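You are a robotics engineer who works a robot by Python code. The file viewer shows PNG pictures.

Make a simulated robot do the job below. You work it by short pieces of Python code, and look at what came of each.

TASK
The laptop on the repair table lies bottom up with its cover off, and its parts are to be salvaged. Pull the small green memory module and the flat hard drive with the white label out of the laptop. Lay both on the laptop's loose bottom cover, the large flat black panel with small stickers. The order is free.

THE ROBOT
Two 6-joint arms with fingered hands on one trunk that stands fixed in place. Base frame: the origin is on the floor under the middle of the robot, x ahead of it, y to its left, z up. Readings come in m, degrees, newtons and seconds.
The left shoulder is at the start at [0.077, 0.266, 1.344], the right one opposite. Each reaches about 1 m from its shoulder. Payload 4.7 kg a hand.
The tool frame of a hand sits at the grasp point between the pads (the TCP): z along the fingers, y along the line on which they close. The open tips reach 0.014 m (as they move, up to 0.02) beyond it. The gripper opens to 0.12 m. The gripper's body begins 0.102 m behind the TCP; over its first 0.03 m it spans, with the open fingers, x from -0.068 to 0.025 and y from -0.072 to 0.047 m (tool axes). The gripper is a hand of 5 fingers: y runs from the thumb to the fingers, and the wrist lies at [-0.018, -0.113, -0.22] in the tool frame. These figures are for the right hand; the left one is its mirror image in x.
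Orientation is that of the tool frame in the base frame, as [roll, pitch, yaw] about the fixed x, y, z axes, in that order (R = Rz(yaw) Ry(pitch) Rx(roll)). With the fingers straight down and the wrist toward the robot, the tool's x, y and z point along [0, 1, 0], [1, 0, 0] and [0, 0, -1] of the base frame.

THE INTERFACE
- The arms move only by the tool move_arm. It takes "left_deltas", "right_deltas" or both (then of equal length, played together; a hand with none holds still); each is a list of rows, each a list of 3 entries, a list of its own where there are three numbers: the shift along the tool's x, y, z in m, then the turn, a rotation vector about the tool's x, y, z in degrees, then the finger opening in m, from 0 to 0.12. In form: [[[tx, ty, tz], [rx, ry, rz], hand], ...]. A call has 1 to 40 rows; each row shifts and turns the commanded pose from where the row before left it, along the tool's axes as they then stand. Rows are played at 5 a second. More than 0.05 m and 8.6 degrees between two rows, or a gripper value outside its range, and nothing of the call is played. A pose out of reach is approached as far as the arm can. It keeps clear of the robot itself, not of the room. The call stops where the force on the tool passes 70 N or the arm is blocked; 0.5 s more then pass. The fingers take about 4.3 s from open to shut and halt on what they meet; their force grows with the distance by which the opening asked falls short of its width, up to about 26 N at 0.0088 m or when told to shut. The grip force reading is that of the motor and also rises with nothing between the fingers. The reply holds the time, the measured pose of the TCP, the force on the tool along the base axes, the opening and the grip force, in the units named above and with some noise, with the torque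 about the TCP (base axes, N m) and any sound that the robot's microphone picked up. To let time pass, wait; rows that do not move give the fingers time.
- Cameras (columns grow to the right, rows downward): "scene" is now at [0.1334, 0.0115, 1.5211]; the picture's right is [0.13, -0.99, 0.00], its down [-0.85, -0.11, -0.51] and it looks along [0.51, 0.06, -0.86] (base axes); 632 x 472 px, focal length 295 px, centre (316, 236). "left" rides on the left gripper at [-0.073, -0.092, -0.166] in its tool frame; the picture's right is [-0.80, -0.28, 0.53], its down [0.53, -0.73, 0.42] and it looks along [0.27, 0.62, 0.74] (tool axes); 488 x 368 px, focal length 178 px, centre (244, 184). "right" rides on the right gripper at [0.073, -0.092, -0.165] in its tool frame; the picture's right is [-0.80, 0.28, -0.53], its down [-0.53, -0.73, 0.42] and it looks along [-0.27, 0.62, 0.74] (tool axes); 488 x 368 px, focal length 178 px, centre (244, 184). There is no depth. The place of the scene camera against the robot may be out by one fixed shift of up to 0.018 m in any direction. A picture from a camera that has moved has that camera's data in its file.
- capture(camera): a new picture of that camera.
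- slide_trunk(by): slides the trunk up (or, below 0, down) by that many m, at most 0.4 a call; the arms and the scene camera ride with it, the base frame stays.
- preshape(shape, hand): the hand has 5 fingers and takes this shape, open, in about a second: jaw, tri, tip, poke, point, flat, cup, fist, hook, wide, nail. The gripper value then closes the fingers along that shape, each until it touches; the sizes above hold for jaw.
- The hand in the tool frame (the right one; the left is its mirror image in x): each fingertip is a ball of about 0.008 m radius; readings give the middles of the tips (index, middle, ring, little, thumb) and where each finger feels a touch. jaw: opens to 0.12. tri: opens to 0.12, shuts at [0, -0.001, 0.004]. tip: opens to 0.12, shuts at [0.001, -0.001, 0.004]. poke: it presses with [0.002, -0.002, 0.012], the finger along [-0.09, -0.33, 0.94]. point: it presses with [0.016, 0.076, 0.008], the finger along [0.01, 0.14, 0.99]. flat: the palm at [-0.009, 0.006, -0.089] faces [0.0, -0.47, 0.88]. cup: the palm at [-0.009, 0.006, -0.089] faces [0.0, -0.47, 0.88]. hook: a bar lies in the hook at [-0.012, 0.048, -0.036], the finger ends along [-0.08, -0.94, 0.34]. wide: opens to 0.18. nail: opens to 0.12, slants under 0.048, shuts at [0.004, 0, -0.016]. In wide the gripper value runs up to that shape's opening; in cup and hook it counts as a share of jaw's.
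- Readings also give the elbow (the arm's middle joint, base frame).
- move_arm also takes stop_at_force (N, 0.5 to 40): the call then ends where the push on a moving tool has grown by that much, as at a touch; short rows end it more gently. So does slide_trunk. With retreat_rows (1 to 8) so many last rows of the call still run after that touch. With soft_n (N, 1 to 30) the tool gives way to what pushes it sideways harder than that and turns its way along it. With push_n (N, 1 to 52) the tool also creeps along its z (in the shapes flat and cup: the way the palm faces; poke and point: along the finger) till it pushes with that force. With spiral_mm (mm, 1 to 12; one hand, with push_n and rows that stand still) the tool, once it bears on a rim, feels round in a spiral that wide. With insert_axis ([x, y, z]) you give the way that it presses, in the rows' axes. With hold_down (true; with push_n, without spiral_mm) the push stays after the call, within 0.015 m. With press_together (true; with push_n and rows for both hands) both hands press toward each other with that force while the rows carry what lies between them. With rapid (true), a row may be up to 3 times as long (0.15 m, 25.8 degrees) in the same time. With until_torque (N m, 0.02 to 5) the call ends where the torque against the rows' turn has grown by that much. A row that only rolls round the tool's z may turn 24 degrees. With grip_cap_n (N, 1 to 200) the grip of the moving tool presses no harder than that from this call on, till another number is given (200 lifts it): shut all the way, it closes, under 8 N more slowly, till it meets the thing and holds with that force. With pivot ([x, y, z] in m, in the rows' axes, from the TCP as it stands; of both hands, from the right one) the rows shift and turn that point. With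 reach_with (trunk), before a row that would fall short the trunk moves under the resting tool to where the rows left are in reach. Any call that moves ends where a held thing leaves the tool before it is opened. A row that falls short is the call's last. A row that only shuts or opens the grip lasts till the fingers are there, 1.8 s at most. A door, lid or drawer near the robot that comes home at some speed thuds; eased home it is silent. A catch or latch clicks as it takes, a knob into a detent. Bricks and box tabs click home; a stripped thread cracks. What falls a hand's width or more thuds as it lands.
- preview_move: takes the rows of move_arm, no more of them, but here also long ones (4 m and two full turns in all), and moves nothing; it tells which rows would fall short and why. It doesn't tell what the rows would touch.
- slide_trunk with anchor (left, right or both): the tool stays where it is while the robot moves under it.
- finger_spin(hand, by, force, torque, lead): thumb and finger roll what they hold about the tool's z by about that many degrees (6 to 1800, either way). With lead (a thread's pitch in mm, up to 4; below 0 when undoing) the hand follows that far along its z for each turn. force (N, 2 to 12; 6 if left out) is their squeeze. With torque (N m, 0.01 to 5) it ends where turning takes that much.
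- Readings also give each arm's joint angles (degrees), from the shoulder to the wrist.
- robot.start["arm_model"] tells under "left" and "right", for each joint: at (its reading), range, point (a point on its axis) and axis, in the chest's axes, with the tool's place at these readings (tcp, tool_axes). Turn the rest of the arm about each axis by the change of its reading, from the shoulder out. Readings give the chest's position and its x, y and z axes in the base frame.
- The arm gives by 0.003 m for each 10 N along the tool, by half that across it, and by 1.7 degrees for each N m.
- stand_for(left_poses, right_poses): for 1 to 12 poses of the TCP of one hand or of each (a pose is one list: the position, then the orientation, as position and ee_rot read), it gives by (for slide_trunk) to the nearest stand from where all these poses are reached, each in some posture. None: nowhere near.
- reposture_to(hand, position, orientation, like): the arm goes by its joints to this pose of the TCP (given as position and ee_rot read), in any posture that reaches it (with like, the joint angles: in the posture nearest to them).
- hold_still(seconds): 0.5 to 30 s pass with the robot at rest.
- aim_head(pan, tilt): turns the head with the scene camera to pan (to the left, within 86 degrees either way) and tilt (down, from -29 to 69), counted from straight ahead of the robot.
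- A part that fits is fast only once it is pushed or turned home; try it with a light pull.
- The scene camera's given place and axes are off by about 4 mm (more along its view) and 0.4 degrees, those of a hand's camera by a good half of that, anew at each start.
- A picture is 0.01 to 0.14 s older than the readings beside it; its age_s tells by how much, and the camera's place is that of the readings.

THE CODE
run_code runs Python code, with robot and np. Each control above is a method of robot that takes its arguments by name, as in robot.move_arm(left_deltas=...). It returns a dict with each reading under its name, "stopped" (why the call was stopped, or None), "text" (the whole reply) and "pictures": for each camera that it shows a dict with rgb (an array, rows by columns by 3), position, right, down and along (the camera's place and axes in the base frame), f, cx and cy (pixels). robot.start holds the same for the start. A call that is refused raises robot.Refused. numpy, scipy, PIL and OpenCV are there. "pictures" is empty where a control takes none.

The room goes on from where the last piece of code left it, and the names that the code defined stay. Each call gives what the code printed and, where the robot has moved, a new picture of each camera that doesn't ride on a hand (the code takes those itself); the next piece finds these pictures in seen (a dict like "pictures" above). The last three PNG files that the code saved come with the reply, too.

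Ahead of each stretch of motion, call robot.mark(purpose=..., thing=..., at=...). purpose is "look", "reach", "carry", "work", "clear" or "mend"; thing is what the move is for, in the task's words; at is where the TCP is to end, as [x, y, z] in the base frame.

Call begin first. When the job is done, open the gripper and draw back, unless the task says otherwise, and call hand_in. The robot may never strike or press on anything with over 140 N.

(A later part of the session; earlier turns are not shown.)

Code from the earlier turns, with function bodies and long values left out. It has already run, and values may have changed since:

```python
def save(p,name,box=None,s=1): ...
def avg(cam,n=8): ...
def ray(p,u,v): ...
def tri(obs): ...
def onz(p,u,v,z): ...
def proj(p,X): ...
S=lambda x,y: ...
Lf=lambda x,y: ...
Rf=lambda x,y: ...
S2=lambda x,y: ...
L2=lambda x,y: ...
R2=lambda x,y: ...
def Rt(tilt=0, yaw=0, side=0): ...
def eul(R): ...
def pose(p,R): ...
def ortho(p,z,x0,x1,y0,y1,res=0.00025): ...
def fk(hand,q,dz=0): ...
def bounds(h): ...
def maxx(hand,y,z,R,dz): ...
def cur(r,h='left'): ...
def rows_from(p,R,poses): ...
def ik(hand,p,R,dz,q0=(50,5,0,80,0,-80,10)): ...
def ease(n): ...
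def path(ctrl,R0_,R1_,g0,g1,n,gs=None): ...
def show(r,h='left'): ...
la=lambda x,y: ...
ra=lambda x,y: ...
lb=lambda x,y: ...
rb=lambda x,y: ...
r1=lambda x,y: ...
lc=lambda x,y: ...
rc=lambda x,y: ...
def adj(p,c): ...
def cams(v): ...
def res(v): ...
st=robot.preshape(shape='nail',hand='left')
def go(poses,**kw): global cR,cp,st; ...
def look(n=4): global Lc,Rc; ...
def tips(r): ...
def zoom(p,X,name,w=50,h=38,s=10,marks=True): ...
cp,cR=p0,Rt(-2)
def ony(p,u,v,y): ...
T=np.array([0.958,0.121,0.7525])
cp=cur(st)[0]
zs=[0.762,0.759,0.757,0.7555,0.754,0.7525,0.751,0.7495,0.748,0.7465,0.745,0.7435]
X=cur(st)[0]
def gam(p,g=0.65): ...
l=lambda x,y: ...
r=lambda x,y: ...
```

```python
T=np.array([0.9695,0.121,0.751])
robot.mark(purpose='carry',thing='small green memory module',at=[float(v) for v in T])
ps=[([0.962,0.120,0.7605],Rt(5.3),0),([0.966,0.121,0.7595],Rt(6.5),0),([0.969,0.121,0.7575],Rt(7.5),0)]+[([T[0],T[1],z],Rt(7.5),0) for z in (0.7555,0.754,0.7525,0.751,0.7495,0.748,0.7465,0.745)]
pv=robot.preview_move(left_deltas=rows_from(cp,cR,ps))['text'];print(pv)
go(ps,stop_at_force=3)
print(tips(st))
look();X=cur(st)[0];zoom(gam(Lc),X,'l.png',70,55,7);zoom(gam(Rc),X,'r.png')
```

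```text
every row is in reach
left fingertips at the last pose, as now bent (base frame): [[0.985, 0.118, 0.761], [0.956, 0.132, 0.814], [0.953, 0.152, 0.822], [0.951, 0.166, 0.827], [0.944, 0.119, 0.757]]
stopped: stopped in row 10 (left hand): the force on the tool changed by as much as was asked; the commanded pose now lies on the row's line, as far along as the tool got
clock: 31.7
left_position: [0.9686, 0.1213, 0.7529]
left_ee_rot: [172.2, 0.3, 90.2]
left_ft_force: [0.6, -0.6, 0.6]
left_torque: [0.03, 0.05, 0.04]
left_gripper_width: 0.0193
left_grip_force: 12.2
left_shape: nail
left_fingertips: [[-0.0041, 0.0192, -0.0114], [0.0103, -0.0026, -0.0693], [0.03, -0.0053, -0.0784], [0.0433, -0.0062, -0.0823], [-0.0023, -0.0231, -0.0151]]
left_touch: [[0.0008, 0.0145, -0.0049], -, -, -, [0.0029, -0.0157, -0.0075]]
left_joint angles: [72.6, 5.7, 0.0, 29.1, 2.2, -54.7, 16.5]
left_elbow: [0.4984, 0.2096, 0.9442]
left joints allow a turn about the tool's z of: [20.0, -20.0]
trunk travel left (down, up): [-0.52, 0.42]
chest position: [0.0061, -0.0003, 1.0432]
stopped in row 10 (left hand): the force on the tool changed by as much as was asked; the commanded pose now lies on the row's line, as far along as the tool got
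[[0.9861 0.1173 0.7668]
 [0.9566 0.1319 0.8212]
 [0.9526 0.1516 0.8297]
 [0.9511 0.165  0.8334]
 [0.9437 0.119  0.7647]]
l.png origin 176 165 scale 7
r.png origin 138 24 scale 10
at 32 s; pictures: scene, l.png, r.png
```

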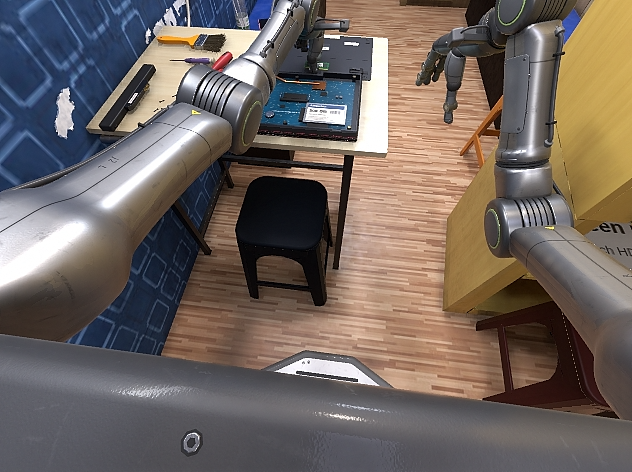

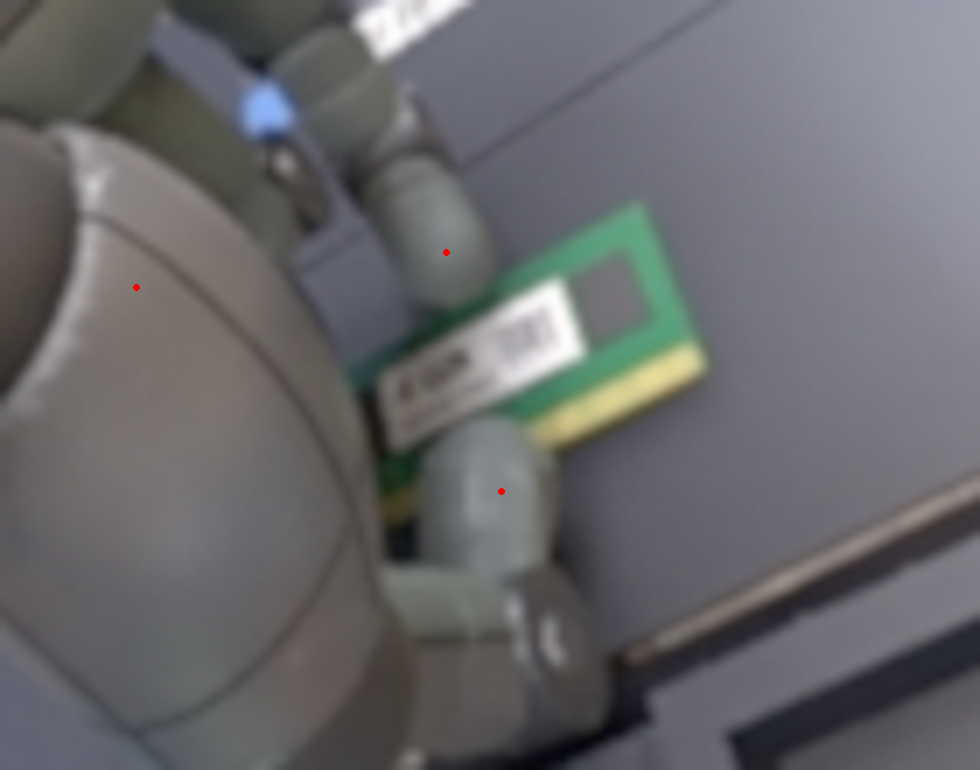

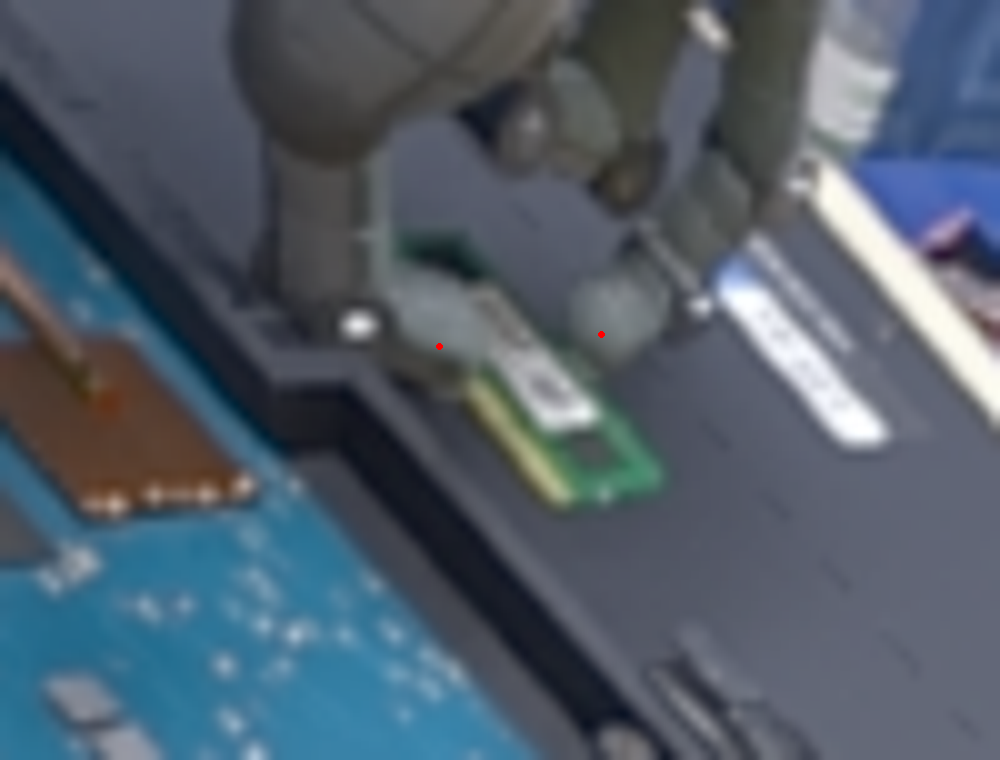

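```python
robot.mark(purpose='clear',thing='small green memory module',at=[0.966,0.121,0.785])
p0=cp.copy();Rq=cR
go([(p0,Rq,0.039),(p0+[0,0,0.003],Rq,0.039),(p0+[0,0,0.010],Rq,0.039),(p0+[0,0,0.021],Rq,0.039),(p0+[-0.003,0,0.033],Rt(6.5),0.039)])
look();X=[0.967,0.12,0.76];zoom(gam(Lc),X,'l.png',70,55,7);zoom(gam(Rc),X,'r.png')
```

```text
stopped: None
clock: 35.9
left_position: [0.9661, 0.1226, 0.7852]
left_ee_rot: [173.2, -0.1, 90.1]
left_ft_force: [1.3, -0.4, 1.2]
left_torque: [0.03, 0.02, -0.01]
left_gripper_width: 0.0395
left_grip_force: 0.1
left_shape: nail
left_fingertips: [[-0.0028, 0.0281, -0.0146], [0.01, -0.004, -0.0559], [0.0299, -0.0084, -0.0661], [0.0431, -0.0104, -0.0743], [-0.0026, -0.0298, -0.0166]]
left_joint angles: [74.1, 6.3, 0.0, 31.8, 2.9, -59.8, 15.9]
left_elbow: [0.502, 0.2108, 0.9519]
left joints allow a turn about the tool's z of: [20.0, -20.0]
trunk travel left (down, up): [-0.52, 0.42]
chest position: [0.0062, -0.0002, 1.0432]
l.png origin 190 172 scale 7
r.png origin 139 22 scale 10
at 36 s; pictures: scene, l.png, r.png
```

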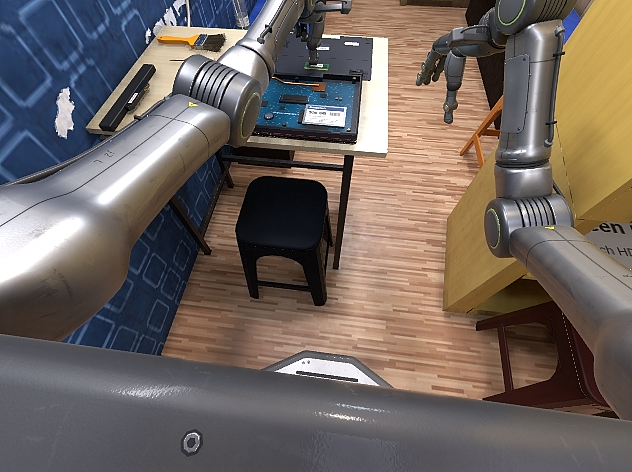

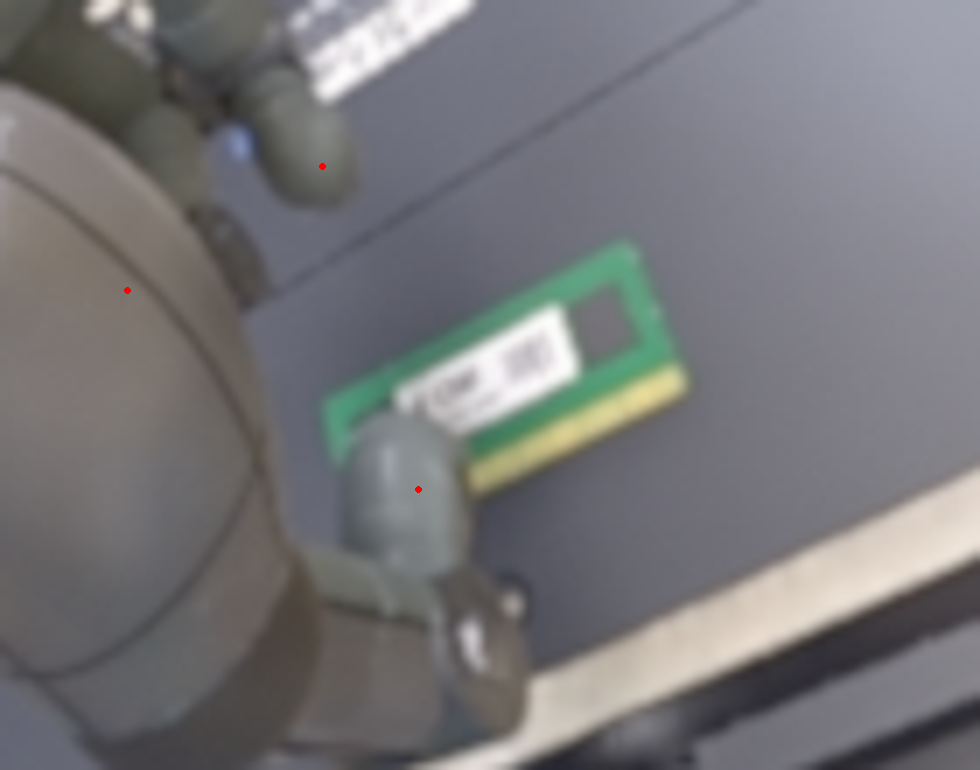

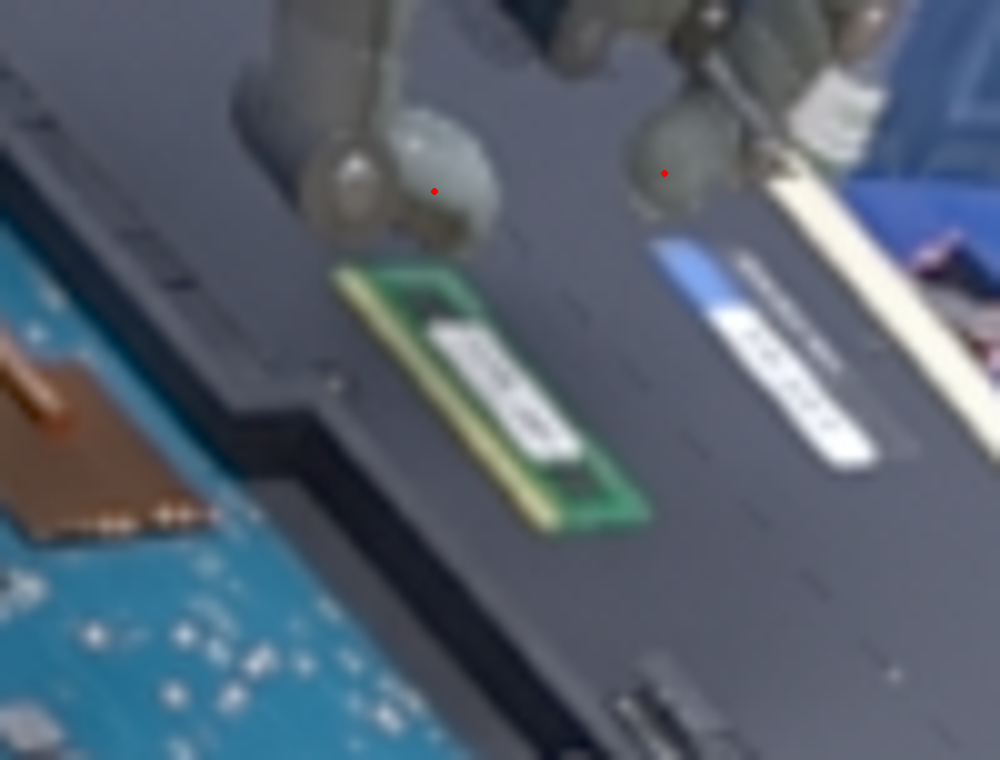

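```python
print('ram corners',[onz(Lc,190+a/7,172+b/7,0.755) for a,b in((318,400),(630,238),(690,385))])
robot.mark(purpose='reach',thing='flat hard drive with the white label',at=[0.741,0.049,0.80])
ps=path([cp,[0.955,0.12,0.86],[0.78,0.06,0.86],[0.745,0.051,0.825]],cR,Rt(0),0,0,14,gs=[0.039,0.039,0.042]+list(np.linspace(0.048,0.105,11)))
pv=robot.preview_move(left_deltas=rows_from(cp,cR,ps+[([0.741,0.049,0.78],Rt(0),0.08)]))['text'];print(pv)
if 'every row' in pv:
    go(ps)
    st=robot.preshape(shape='tri',hand='left')
    go(path([cp,[0.741,0.049,0.815],[0.741,0.049,0.803]],cR,Rt(0),min(.12,st['left_gripper_width']),0.081,7))
    print(tips(st))
    look();X=[0.74,0.05,0.78];zoom(gam(Lc,.8),X,'l.png',90,80,6);save(gam(Rc,.8),'r.png',(0,0,170,160),6)
```

```text
ram corners [array([0.9865, 0.1577, 0.755 ]), array([0.9826, 0.0876, 0.755 ]), array([0.9521, 0.0888, 0.755 ])]
every row is in reach
left fingertips at the last pose, as now bent (base frame): [[0.769, 0.048, 0.794], [0.737, 0.06, 0.835], [0.733, 0.08, 0.845], [0.731, 0.093, 0.853], [0.712, 0.049, 0.795]]
stopped: None
clock: 40.1
left_position: [0.7445, 0.0521, 0.8237]
left_ee_rot: [179.8, 0.1, 89.9]
left_ft_force: [-0.3, -0.6, -0.7]
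left_torque: [0.03, 0.01, 0.01]
left_gripper_width: 0.1071
left_grip_force: 0.1
left_shape: nail
left_fingertips: [[-0.0004, 0.0619, 0.0045], [0.01, -0.004, -0.0559], [0.0299, -0.0084, -0.0661], [0.0431, -0.0104, -0.0743], [-0.0005, -0.0621, 0.0041]]
left_joint angles: [53.8, -7.6, 0.0, 92.9, -10.9, -107.5, 13.8]
left_elbow: [0.4185, 0.1522, 0.8042]
left joints allow a turn about the tool's z of: [130.0, -40.0]
trunk travel left (down, up): [-0.52, 0.42]
chest position: [0.0056, -0.0005, 1.0432]
stopped: None
clock: 43.1
left_position: [0.7405, 0.0504, 0.8014]
left_ee_rot: [179.7, 0.1, 89.9]
left_ft_force: [0.3, -0.1, 0.1]
left_torque: [0.03, 0.02, -0.03]
left_gripper_width: 0.0799
left_grip_force: 0.0
left_shape: tri
left_fingertips: [[-0.0095, 0.0479, 0.0051], [0.011, 0.0484, 0.0041], [0.0296, -0.0083, -0.0663], [0.0431, -0.0104, -0.0743], [-0.0006, -0.0506, 0.0029]]
left_joint angles: [51.3, -8.8, 0.0, 93.1, -12.2, -105.3, 13.1]
left_elbow: [0.4069, 0.1514, 0.7928]
left joints allow a turn about the tool's z of: [130.0, -30.0]
trunk travel left (down, up): [-0.52, 0.42]
chest position: [0.0055, -0.0005, 1.0432]
[[0.7884 0.0408 0.7966]
 [0.7889 0.0613 0.7975]
 [0.7319 0.0801 0.8676]
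 [0.7298 0.0936 0.8756]
 [0.6899 0.0499 0.7982]]
l.png origin 168 146 scale 6
at 43 s; pictures: scene, l.png, r.png
```

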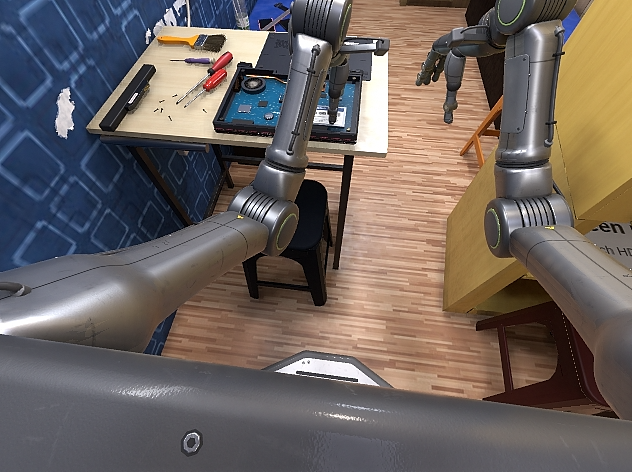

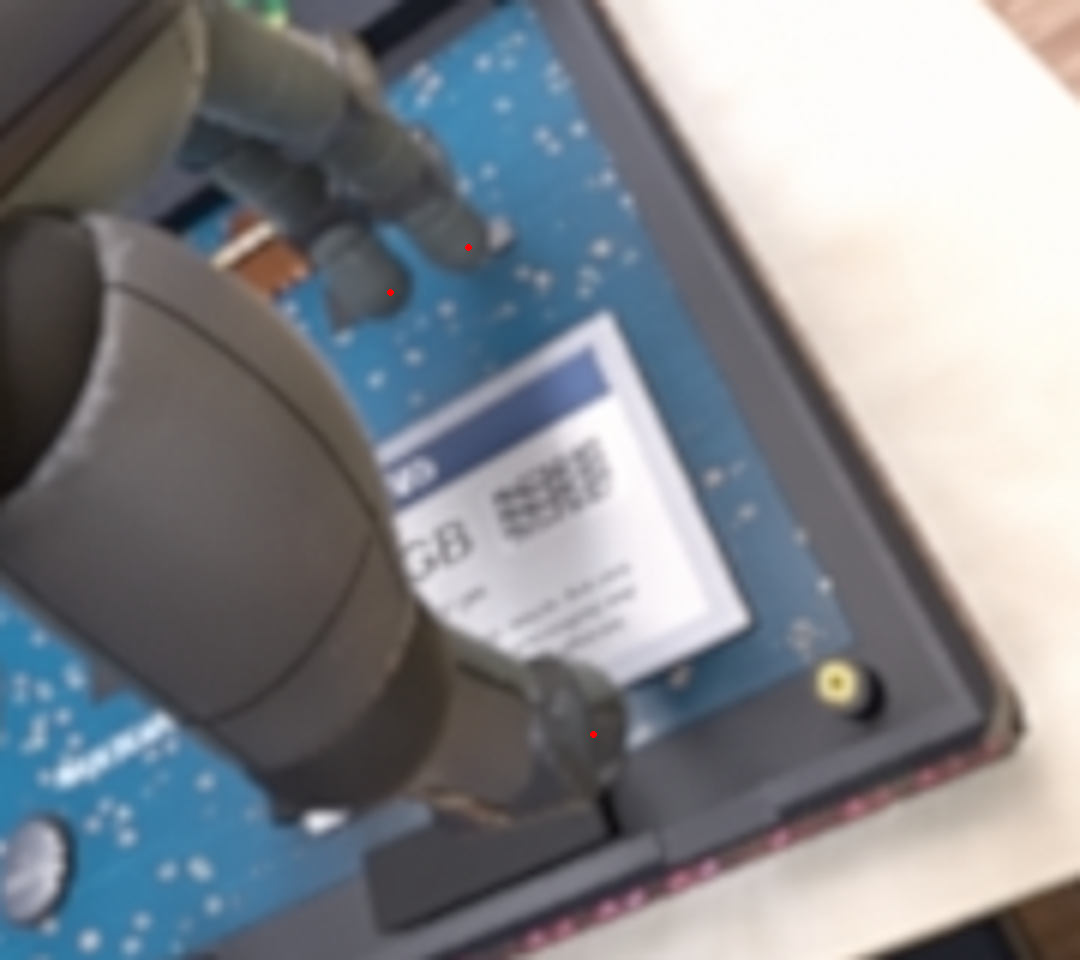

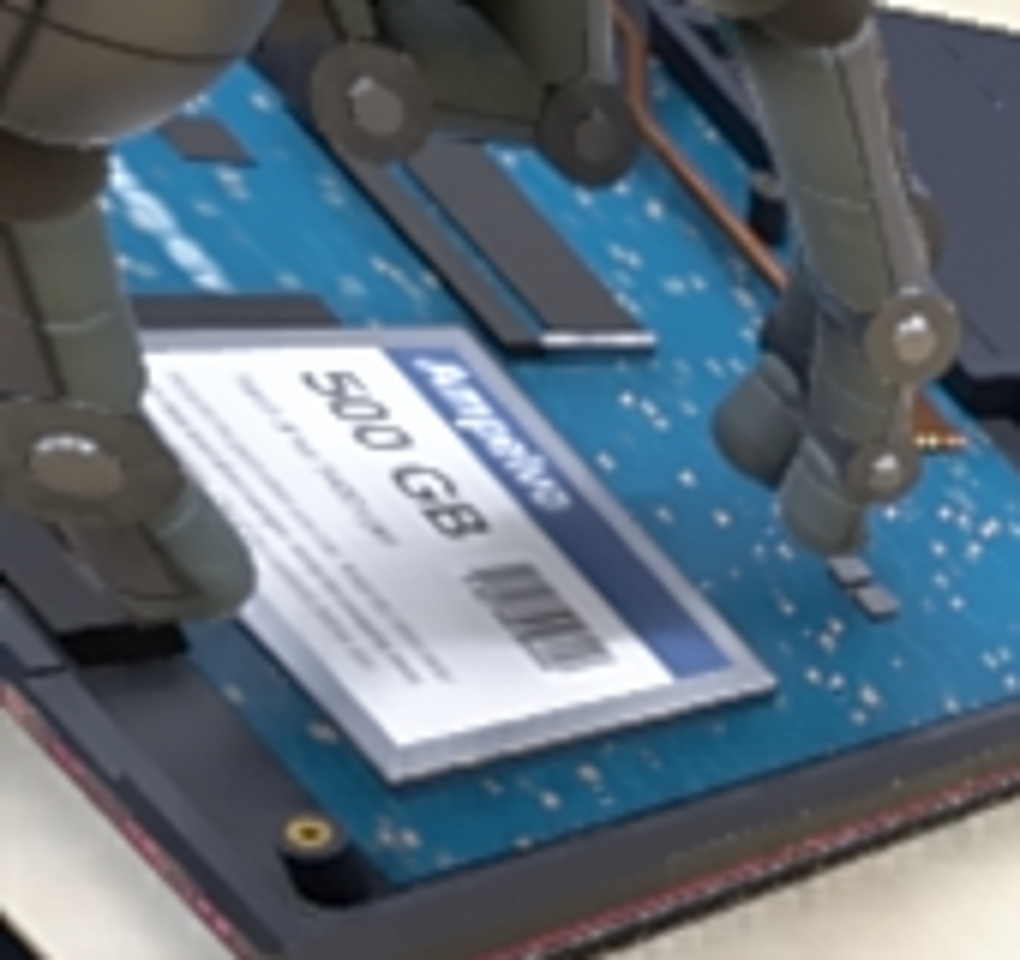

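```python
l=lambda x,y:(Lc,168+x/6,146+y/6);r=lambda x,y:(Rc,x/6,y/6)
for k,o in {'FR':[l(609,310),r(778,683)],'NR':[l(752,621),r(391,783)],'boss':[l(836,682),r(309,833)],'spk NR':[l(606,830),r(55,632)],'step in':[l(657,832),r(75,665)],'step out':[l(663,865),r(25,672)],'corner in':[l(983,716),r(293,918)],'hub':[l(562,715),r(65,462)]}.items():print(k,tri(o))
print('spk FR',onz(*r(178,620),0.7755))
for n,(a,b) in {'pad front':(257,575),'tip':(225,617),'back':(115,615),'back2':(60,555)}.items():print(n,ony(*r(a,b),0.05),ony(*r(a,b),0.045))
print(proj(Rc,tips(st)[4])[0]*6,proj(Rc,tips(st)[4])[1]*6)
```

```text
FR (array([0.7692, 0.0234, 0.7759]), [0.0002970710442271795, 0.0002970710442272049])
NR (array([0.7004, 0.0242, 0.7748]), [0.0004482639655513532, 0.0004482639655512169])
boss (array([0.6851, 0.0146, 0.781 ]), [0.0003685833424093726, 0.00036858334240960747])
spk NR (array([0.6796, 0.0621, 0.7772]), [0.0008597961511813783, 0.0008597961511810666])
step in (array([0.6769, 0.0521, 0.7809]), [0.00028159835898157584, 0.0002815983589818602])
step out (array([0.6721, 0.0536, 0.7796]), [5.575310680780241e-05, 5.5753106807744194e-05])
corner in (array([ 0.6734, -0.0034,  0.7882]), [0.001071265591773839, 0.0010712655917734916])
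hub (array([0.6863, 0.0419, 0.8257]), [0.0011690887906884294, 0.0011690887906882063])
spk FR [0.6928 0.0622 0.7755]
pad front [0.7012 0.05   0.7951] [0.6998 0.045  0.8003]
tip [0.6954 0.05   0.7878] [0.6941 0.045  0.7933]
back [0.6837 0.05   0.7915] [0.6828 0.045  0.7968]
back2 [0.6817 0.05   0.8032] [0.6808 0.045  0.8083]
153.77465048796876 573.0808504601166
at 43 s; pictures: none, as the robot has not moved
```

```python
robot.mark(purpose='reach',thing='flat hard drive with the white label',at=[0.7365,0.0495,0.781])
go([([0.7385,0.049,0.799],Rt(0),0.078),([0.7366,0.049,0.795],Rt(0),0.076)]+[([0.7366,0.049,z],Rt(0),0.076) for z in (0.792,0.789,0.786,0.784,0.7825,0.781,0.7795,0.778,0.7765,0.775)],stop_at_force=3)
print(tips(st))
look();X=[0.74,0.05,0.78];zoom(gam(Lc,.8),X,'l.png',90,80,6);save(gam(Rc,.8),'r.png',(0,0,170,160),6)
```

```text
stopped: stopped in row 11 (left hand): the force on the tool changed by as much as was asked; the commanded pose now lies on the row's line, as far along as the tool got
clock: 45.9
left_position: [0.7355, 0.0513, 0.782]
left_ee_rot: [179.6, 0.0, 90.0]
left_ft_force: [-0.4, -0.3, 1.9]
left_torque: [-0.01, -0.1, -0.02]
left_gripper_width: 0.0759
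left_grip_force: 0.0
left_shape: tri
left_fingertips: [[-0.0114, 0.0465, 0.0041], [0.0104, 0.0468, 0.0051], [0.0303, -0.0087, -0.0664], [0.044, -0.0103, -0.0745], [-0.0008, -0.0472, 0.0037]]
left_touch: [-, [0.0154, 0.0467, 0.0152], -, -, -]
left_joint angles: [48.7, -10.0, 0.0, 93.8, -13.6, -103.2, 12.2]
left_elbow: [0.3934, 0.1451, 0.7771]
left joints allow a turn about the tool's z of: [130.0, -20.0]
trunk travel left (down, up): [-0.52, 0.42]
chest position: [0.0063, -0.0019, 1.0443]
stopped in row 11 (left hand): the force on the tool changed by as much as was asked; the commanded pose now lies on the row's line, as far along as the tool got
[[0.782  0.0399 0.7782]
 [0.7823 0.0617 0.7772]
 [0.7263 0.0816 0.8483]
 [0.7247 0.0953 0.8564]
 [0.6883 0.0505 0.778 ]]
l.png origin 158 138 scale 6
at 46 s; pictures: scene, l.png, r.png
```

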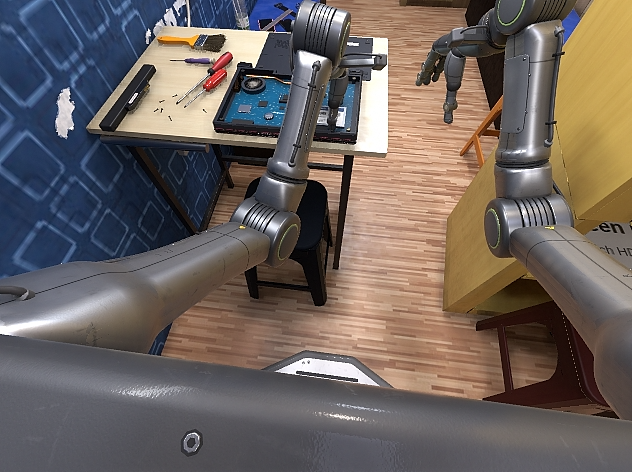

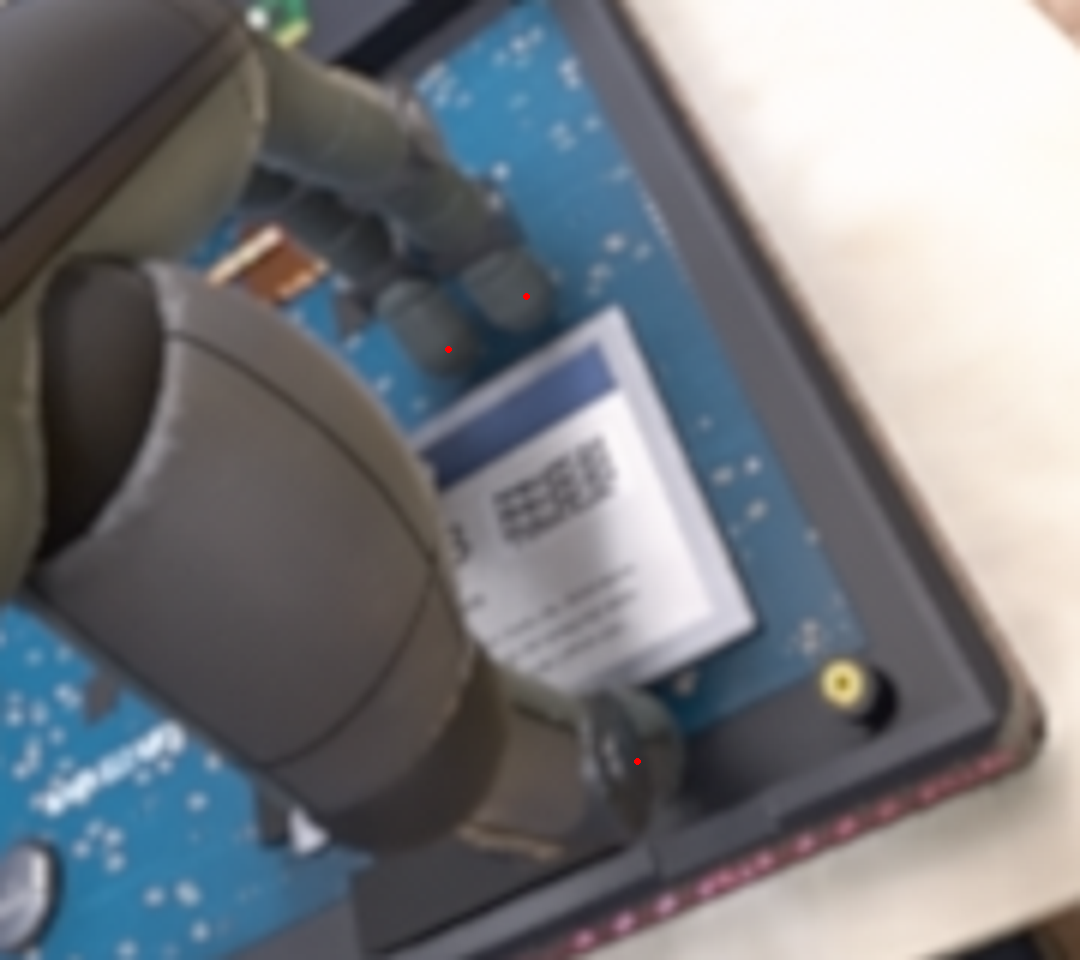

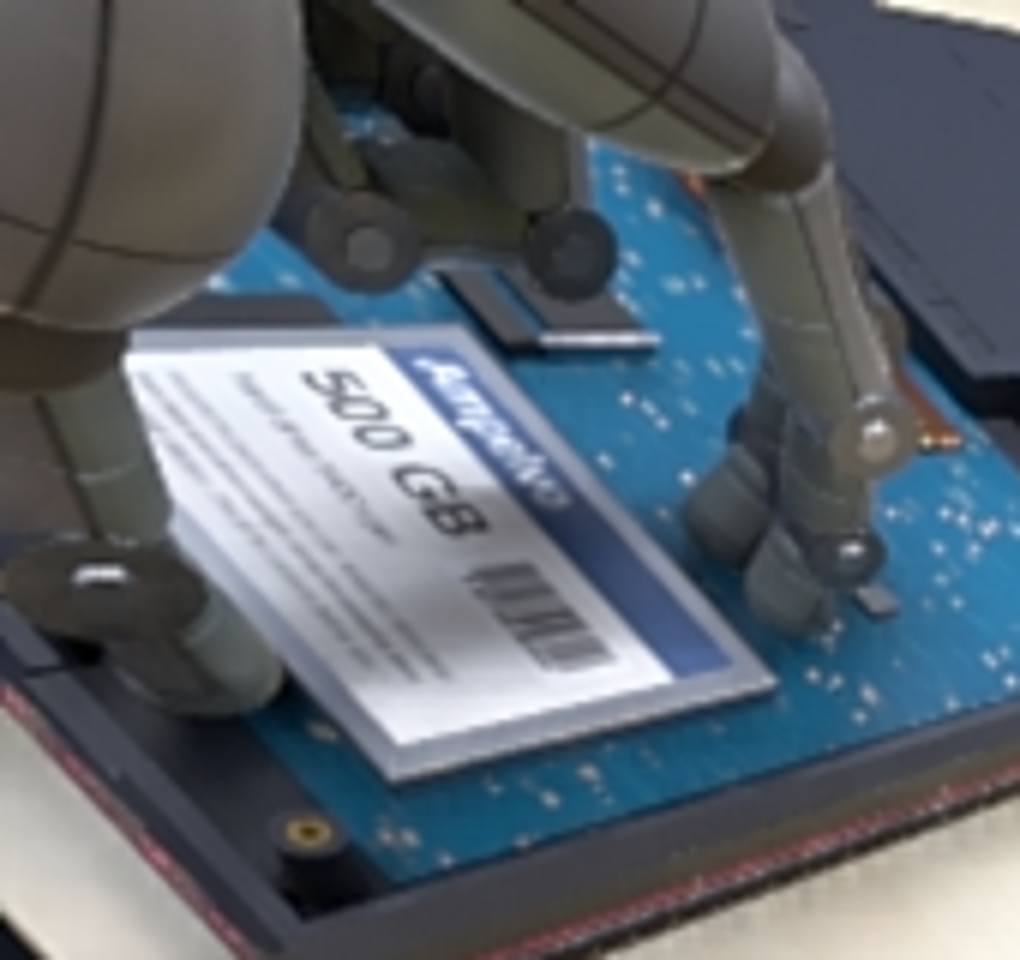

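```python
p0=cp.copy()
q=p0+[0.0005,-0.001,-0.0005]
go([(q,Rt(1.3),0.076),(q,Rt(1.3),0.05),(q,Rt(1.3),0.05),(q,Rt(1.3),0.05)],push_n=3,grip_cap_n=22)
print(tips(st))
look();X=[0.74,0.05,0.78];zoom(gam(Lc,.8),X,'l.png',90,80,6);save(gam(Rc,.8),'r.png',(0,0,170,160),6)
```

```text
stopped: None
clock: 48.0
left_position: [0.7372, 0.0505, 0.7866]
left_ee_rot: [179.2, -0.1, 90.1]
left_ft_force: [-0.3, 1.4, 11.3]
left_mean force: [-1.48, 0.73, 8.52]
left_torque: [0.01, 0.15, 0.04]
left_gripper_width: 0.0519
left_grip_force: 5.9
left_shape: tri
left_fingertips: [[-0.0099, 0.0311, 0.0042], [0.0101, 0.0341, 0.0042], [0.0301, -0.0072, -0.077], [0.0445, -0.0067, -0.0829], [-0.0005, -0.0361, 0.0033]]
left_touch: [[-0.0118, 0.0312, 0.0123], [0.0076, 0.032, 0.0123], -, -, [0.0044, -0.0374, 0.0128]]
left_joint angles: [48.9, -10.2, 0.0, 93.9, -14.0, -103.1, 12.2]
left_elbow: [0.3922, 0.1418, 0.7773]
left joints allow a turn about the tool's z of: [140.0, -20.0]
trunk travel left (down, up): [-0.52, 0.42]
chest position: [0.0037, -0.0005, 1.0437]
[[0.7684 0.0407 0.7828]
 [0.7713 0.0607 0.7829]
 [0.7289 0.0805 0.8635]
 [0.7293 0.0948 0.8695]
 [0.7012 0.0499 0.7828]]
l.png origin 157 139 scale 6
at 48 s; pictures: scene, l.png, r.png
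```

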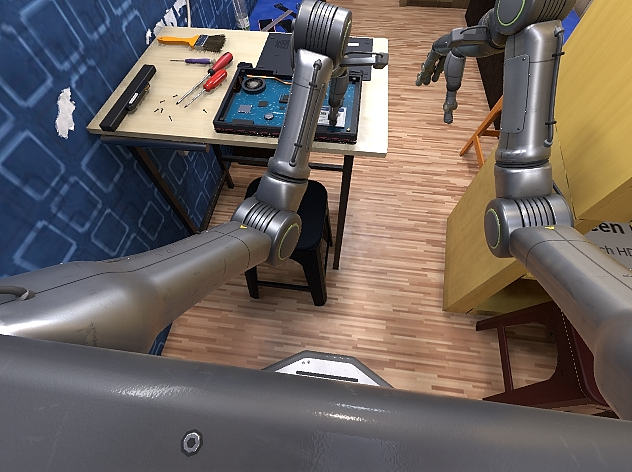

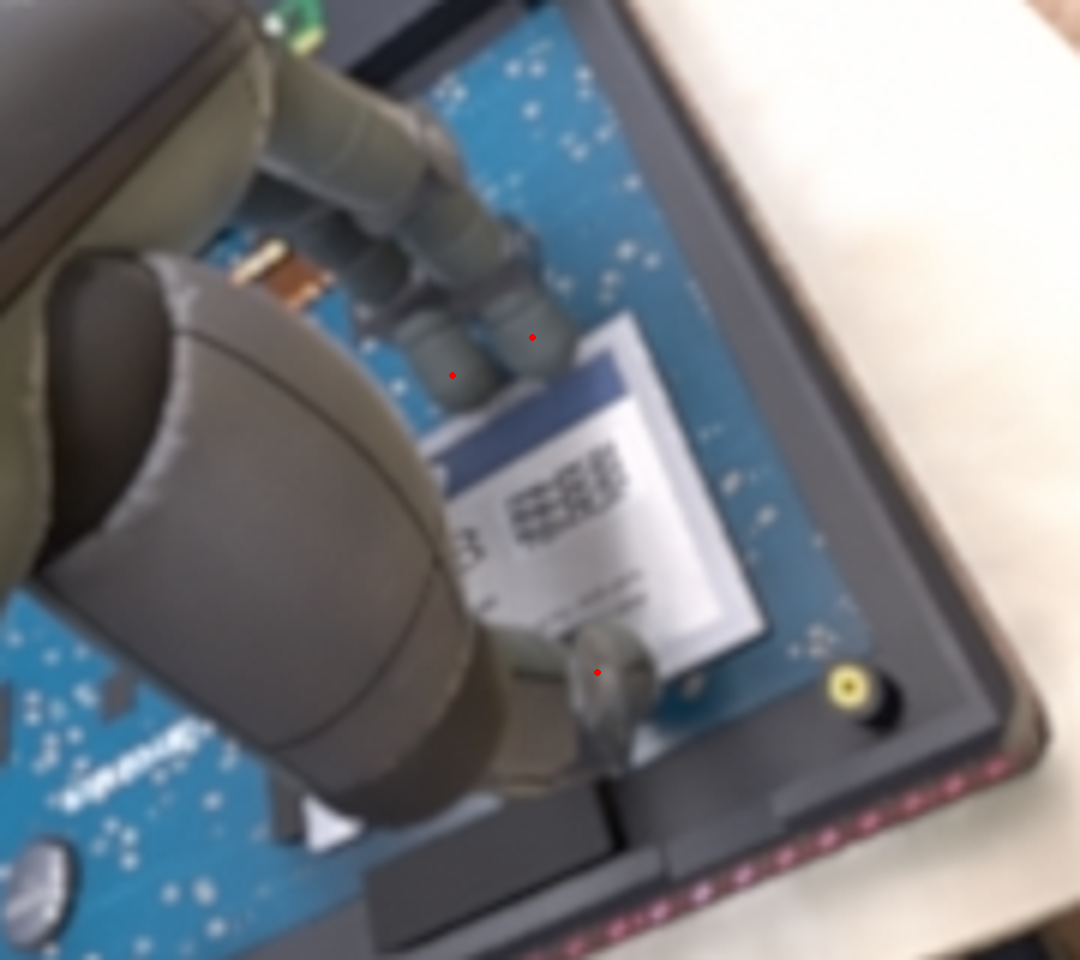

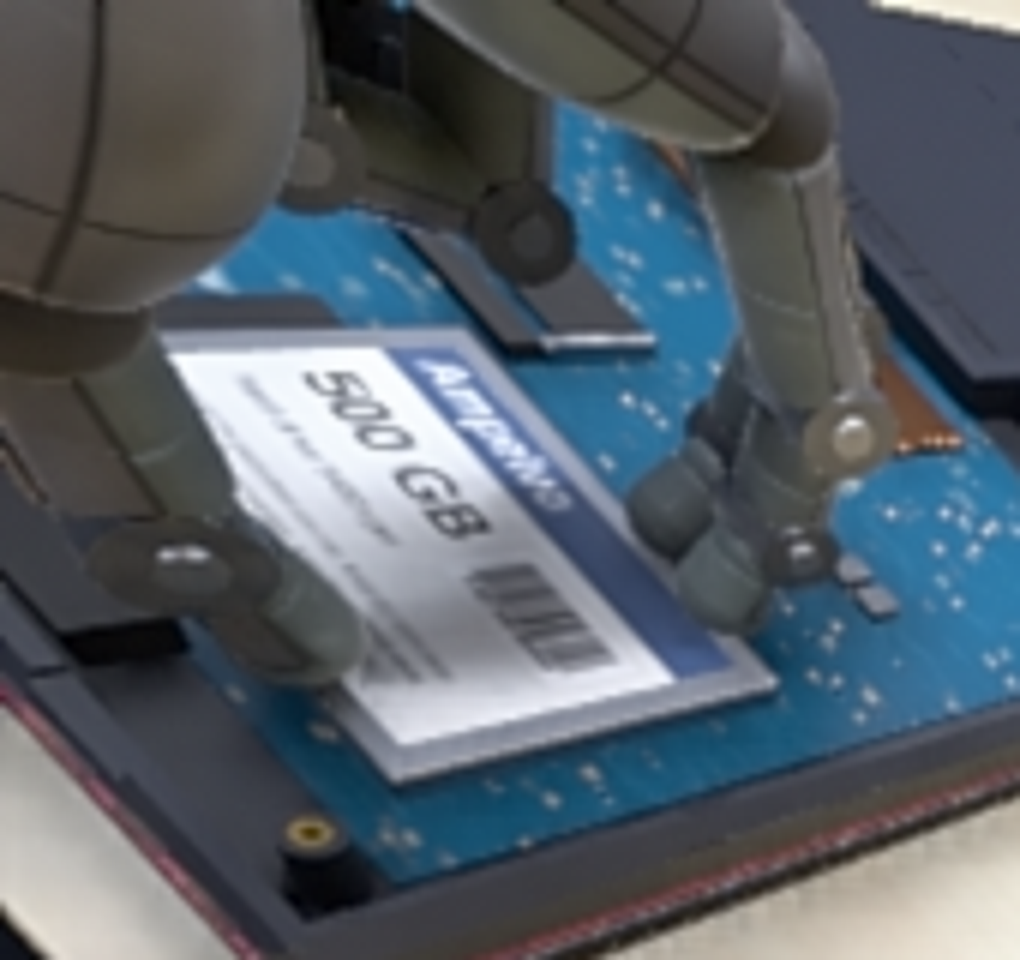

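```python
robot.mark(purpose='mend',thing='flat hard drive with the white label',at=[0.7362,0.050,0.779])
p0=cur(st)[0];cp,cR=p0,Rt(1.3)
q=p0+[-0.0003,0,0.003]
go([(q,Rt(0.6),0.058),(q,Rt(0.6),0.076)])
q2=q+[0,0,-0.004]
go([(q+[0,0,-0.002],Rt(0.6),0.076)]+[(q2,Rt(0.6),0.076)]*6,push_n=8)
print(tips(st))
look();X=[0.74,0.05,0.78];zoom(gam(Lc,.8),X,'l.png',90,80,6);save(gam(Rc,.8),'r.png',(0,50,170,150),7)
```

```text
stopped: None
clock: 49.3
left_position: [0.7365, 0.0483, 0.7847]
left_ee_rot: [179.7, 0.1, 90.0]
left_ft_force: [-0.3, 0.6, 0.4]
left_torque: [0.01, -0.01, 0.0]
left_gripper_width: 0.0768
left_grip_force: 0.0
left_shape: tri
left_fingertips: [[-0.011, 0.047, 0.0051], [0.0103, 0.0457, 0.005], [0.0285, -0.0081, -0.0655], [0.0441, -0.0108, -0.0735], [-0.0004, -0.0476, 0.0039]]
left_joint angles: [48.9, -10.1, 0.0, 93.8, -13.7, -103.5, 12.2]
left_elbow: [0.3945, 0.1437, 0.7789]
left joints allow a turn about the tool's z of: [130.0, -20.0]
trunk travel left (down, up): [-0.52, 0.42]
chest position: [0.0062, -0.0019, 1.0426]
stopped: None
clock: 50.9
left_position: [0.7361, 0.0504, 0.7798]
left_ee_rot: [179.0, -0.1, 89.9]
left_ft_force: [-1.0, -0.2, 7.8]
left_mean force: [-0.3, -0.2, 9.94]
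left_torque: [0.05, -0.29, 0.0]
left_gripper_width: 0.0759
left_grip_force: 0.0
left_shape: tri
left_fingertips: [[-0.0099, 0.0455, 0.0047], [0.0094, 0.0464, 0.0039], [0.0285, -0.0081, -0.0655], [0.0441, -0.0108, -0.0735], [-0.0004, -0.0476, 0.0039]]
left_touch: [[-0.015, 0.0495, 0.0144], [0.0145, 0.0447, 0.0141], -, -, [-0.0012, -0.048, 0.0124]]
left_joint angles: [48.2, -10.4, 0.0, 94.0, -14.3, -102.4, 11.9]
left_elbow: [0.388, 0.1413, 0.7756]
left joints allow a turn about the tool's z of: [130.0, -20.0]
trunk travel left (down, up): [-0.52, 0.42]
chest position: [0.0044, -0.0005, 1.0425]
[[0.7817 0.0404 0.7759]
 [0.7826 0.0597 0.7767]
 [0.7269 0.0788 0.8452]
 [0.7241 0.0944 0.8532]
 [0.6886 0.0501 0.7751]]
l.png origin 155 137 scale 6
at 51 s; pictures: scene, l.png, r.png
```

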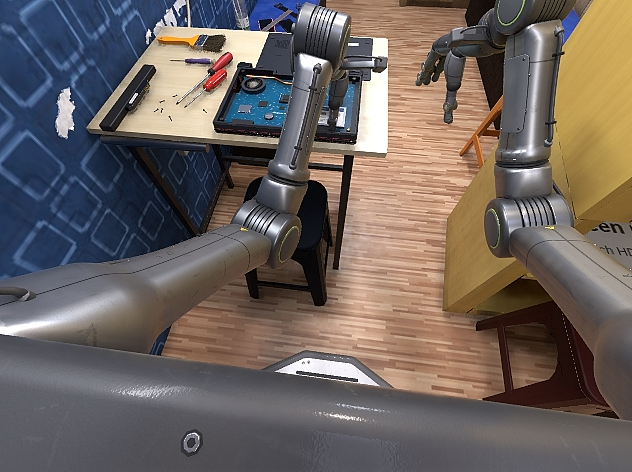

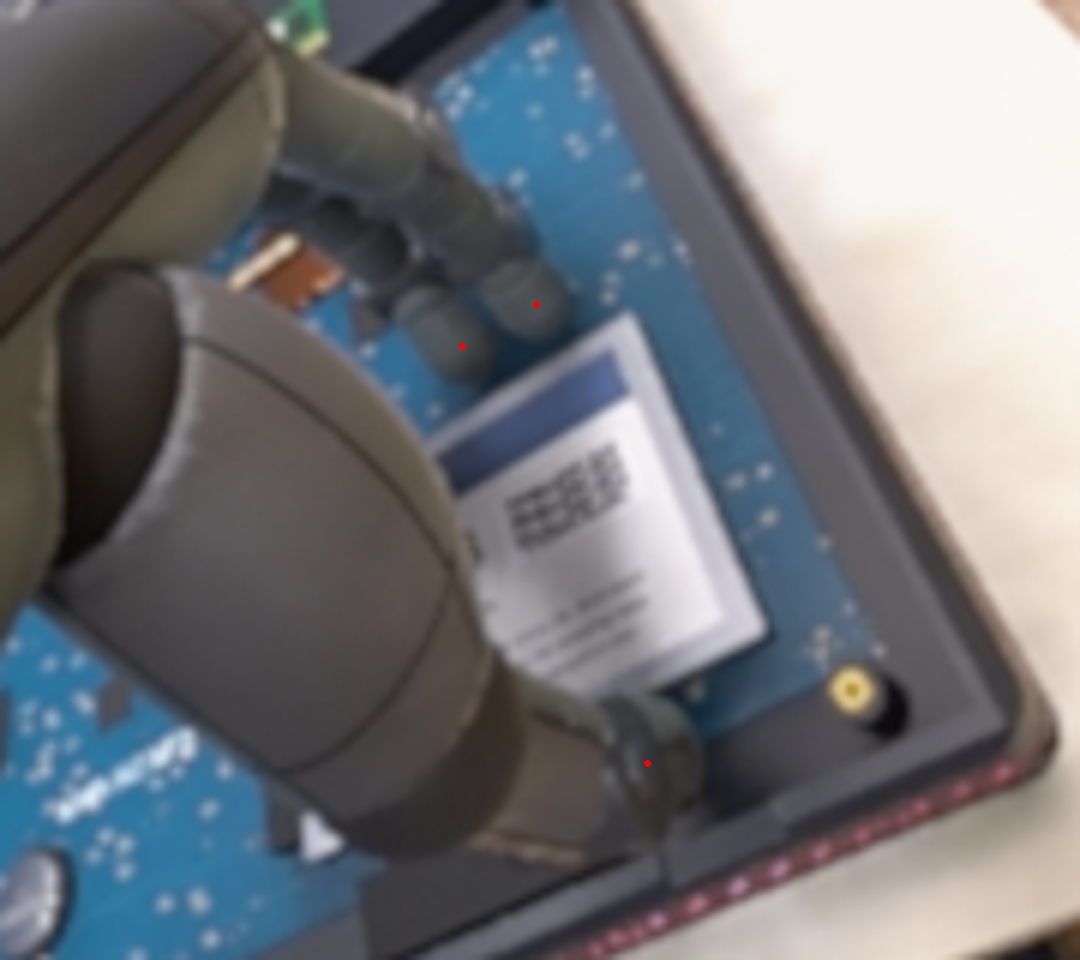

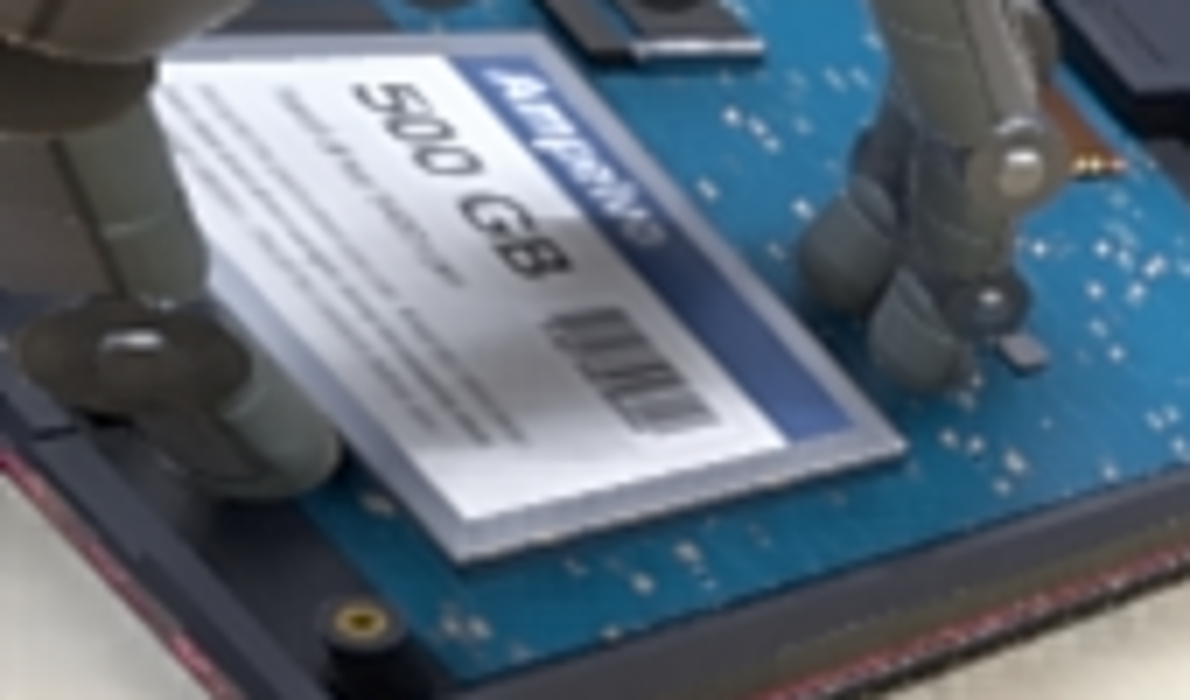

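```python
def still(g,n=1): return [(cp,cR,g)]*n
def touches():
    p,R=cur(st)
    for t,c in zip(st['left_touch'],st['left_fingertips']):
        if isinstance(t,(list,tuple,np.ndarray)): print('touch',R@np.array(t)+p,'rel. to tip',R@(np.array(t)-c))
go(still(0.060,3),grip_cap_n=6)
print(tips(st));touches()
look();X=[0.74,0.05,0.78];zoom(gam(Lc,.8),X,'l.png',90,80,6);save(gam(Rc,.8),'r.png',(0,50,170,150),7)
```

```text
stopped: None
clock: 53.0
left_position: [0.7358, 0.0507, 0.7801]
left_ee_rot: [179.0, 0.1, 90.2]
left_ft_force: [-1.2, -0.2, 9.0]
left_mean force: [-0.17, -0.04, 8.28]
left_torque: [-0.08, -0.29, 0.06]
left_gripper_width: 0.0663
left_grip_force: 6.5
left_shape: tri
left_fingertips: [[-0.0102, 0.039, 0.0046], [0.0101, 0.0388, 0.0042], [0.0303, -0.0066, -0.0766], [0.0448, -0.0079, -0.0831], [-0.0004, -0.0449, 0.0041]]
left_touch: [[-0.0145, 0.0405, 0.013], [0.0141, 0.0363, 0.0114], -, -, [-0.0001, -0.0385, 0.0056]]
left_joint angles: [48.2, -10.4, 0.0, 94.1, -14.2, -102.4, 12.1]
left_elbow: [0.3929, 0.1414, 0.7727]
left joints allow a turn about the tool's z of: [130.0, -20.0]
trunk travel left (down, up): [-0.52, 0.42]
chest position: [0.0042, -0.0004, 1.0425]
[[0.7749 0.0406 0.7762]
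 [0.7746 0.0609 0.7766]
 [0.7278 0.0811 0.8565]
 [0.7263 0.0956 0.863 ]
 [0.691  0.0501 0.7752]]
touch [0.7766 0.0363 0.7678] rel. to tip [ 0.0017 -0.0043 -0.0084]
touch [0.7722 0.0649 0.7693] rel. to tip [-0.0024  0.004  -0.0072]
touch [0.6974 0.0505 0.7738] rel. to tip [ 0.0064  0.0003 -0.0014]
l.png origin 156 137 scale 6
at 53 s; pictures: scene, l.png, r.png
```

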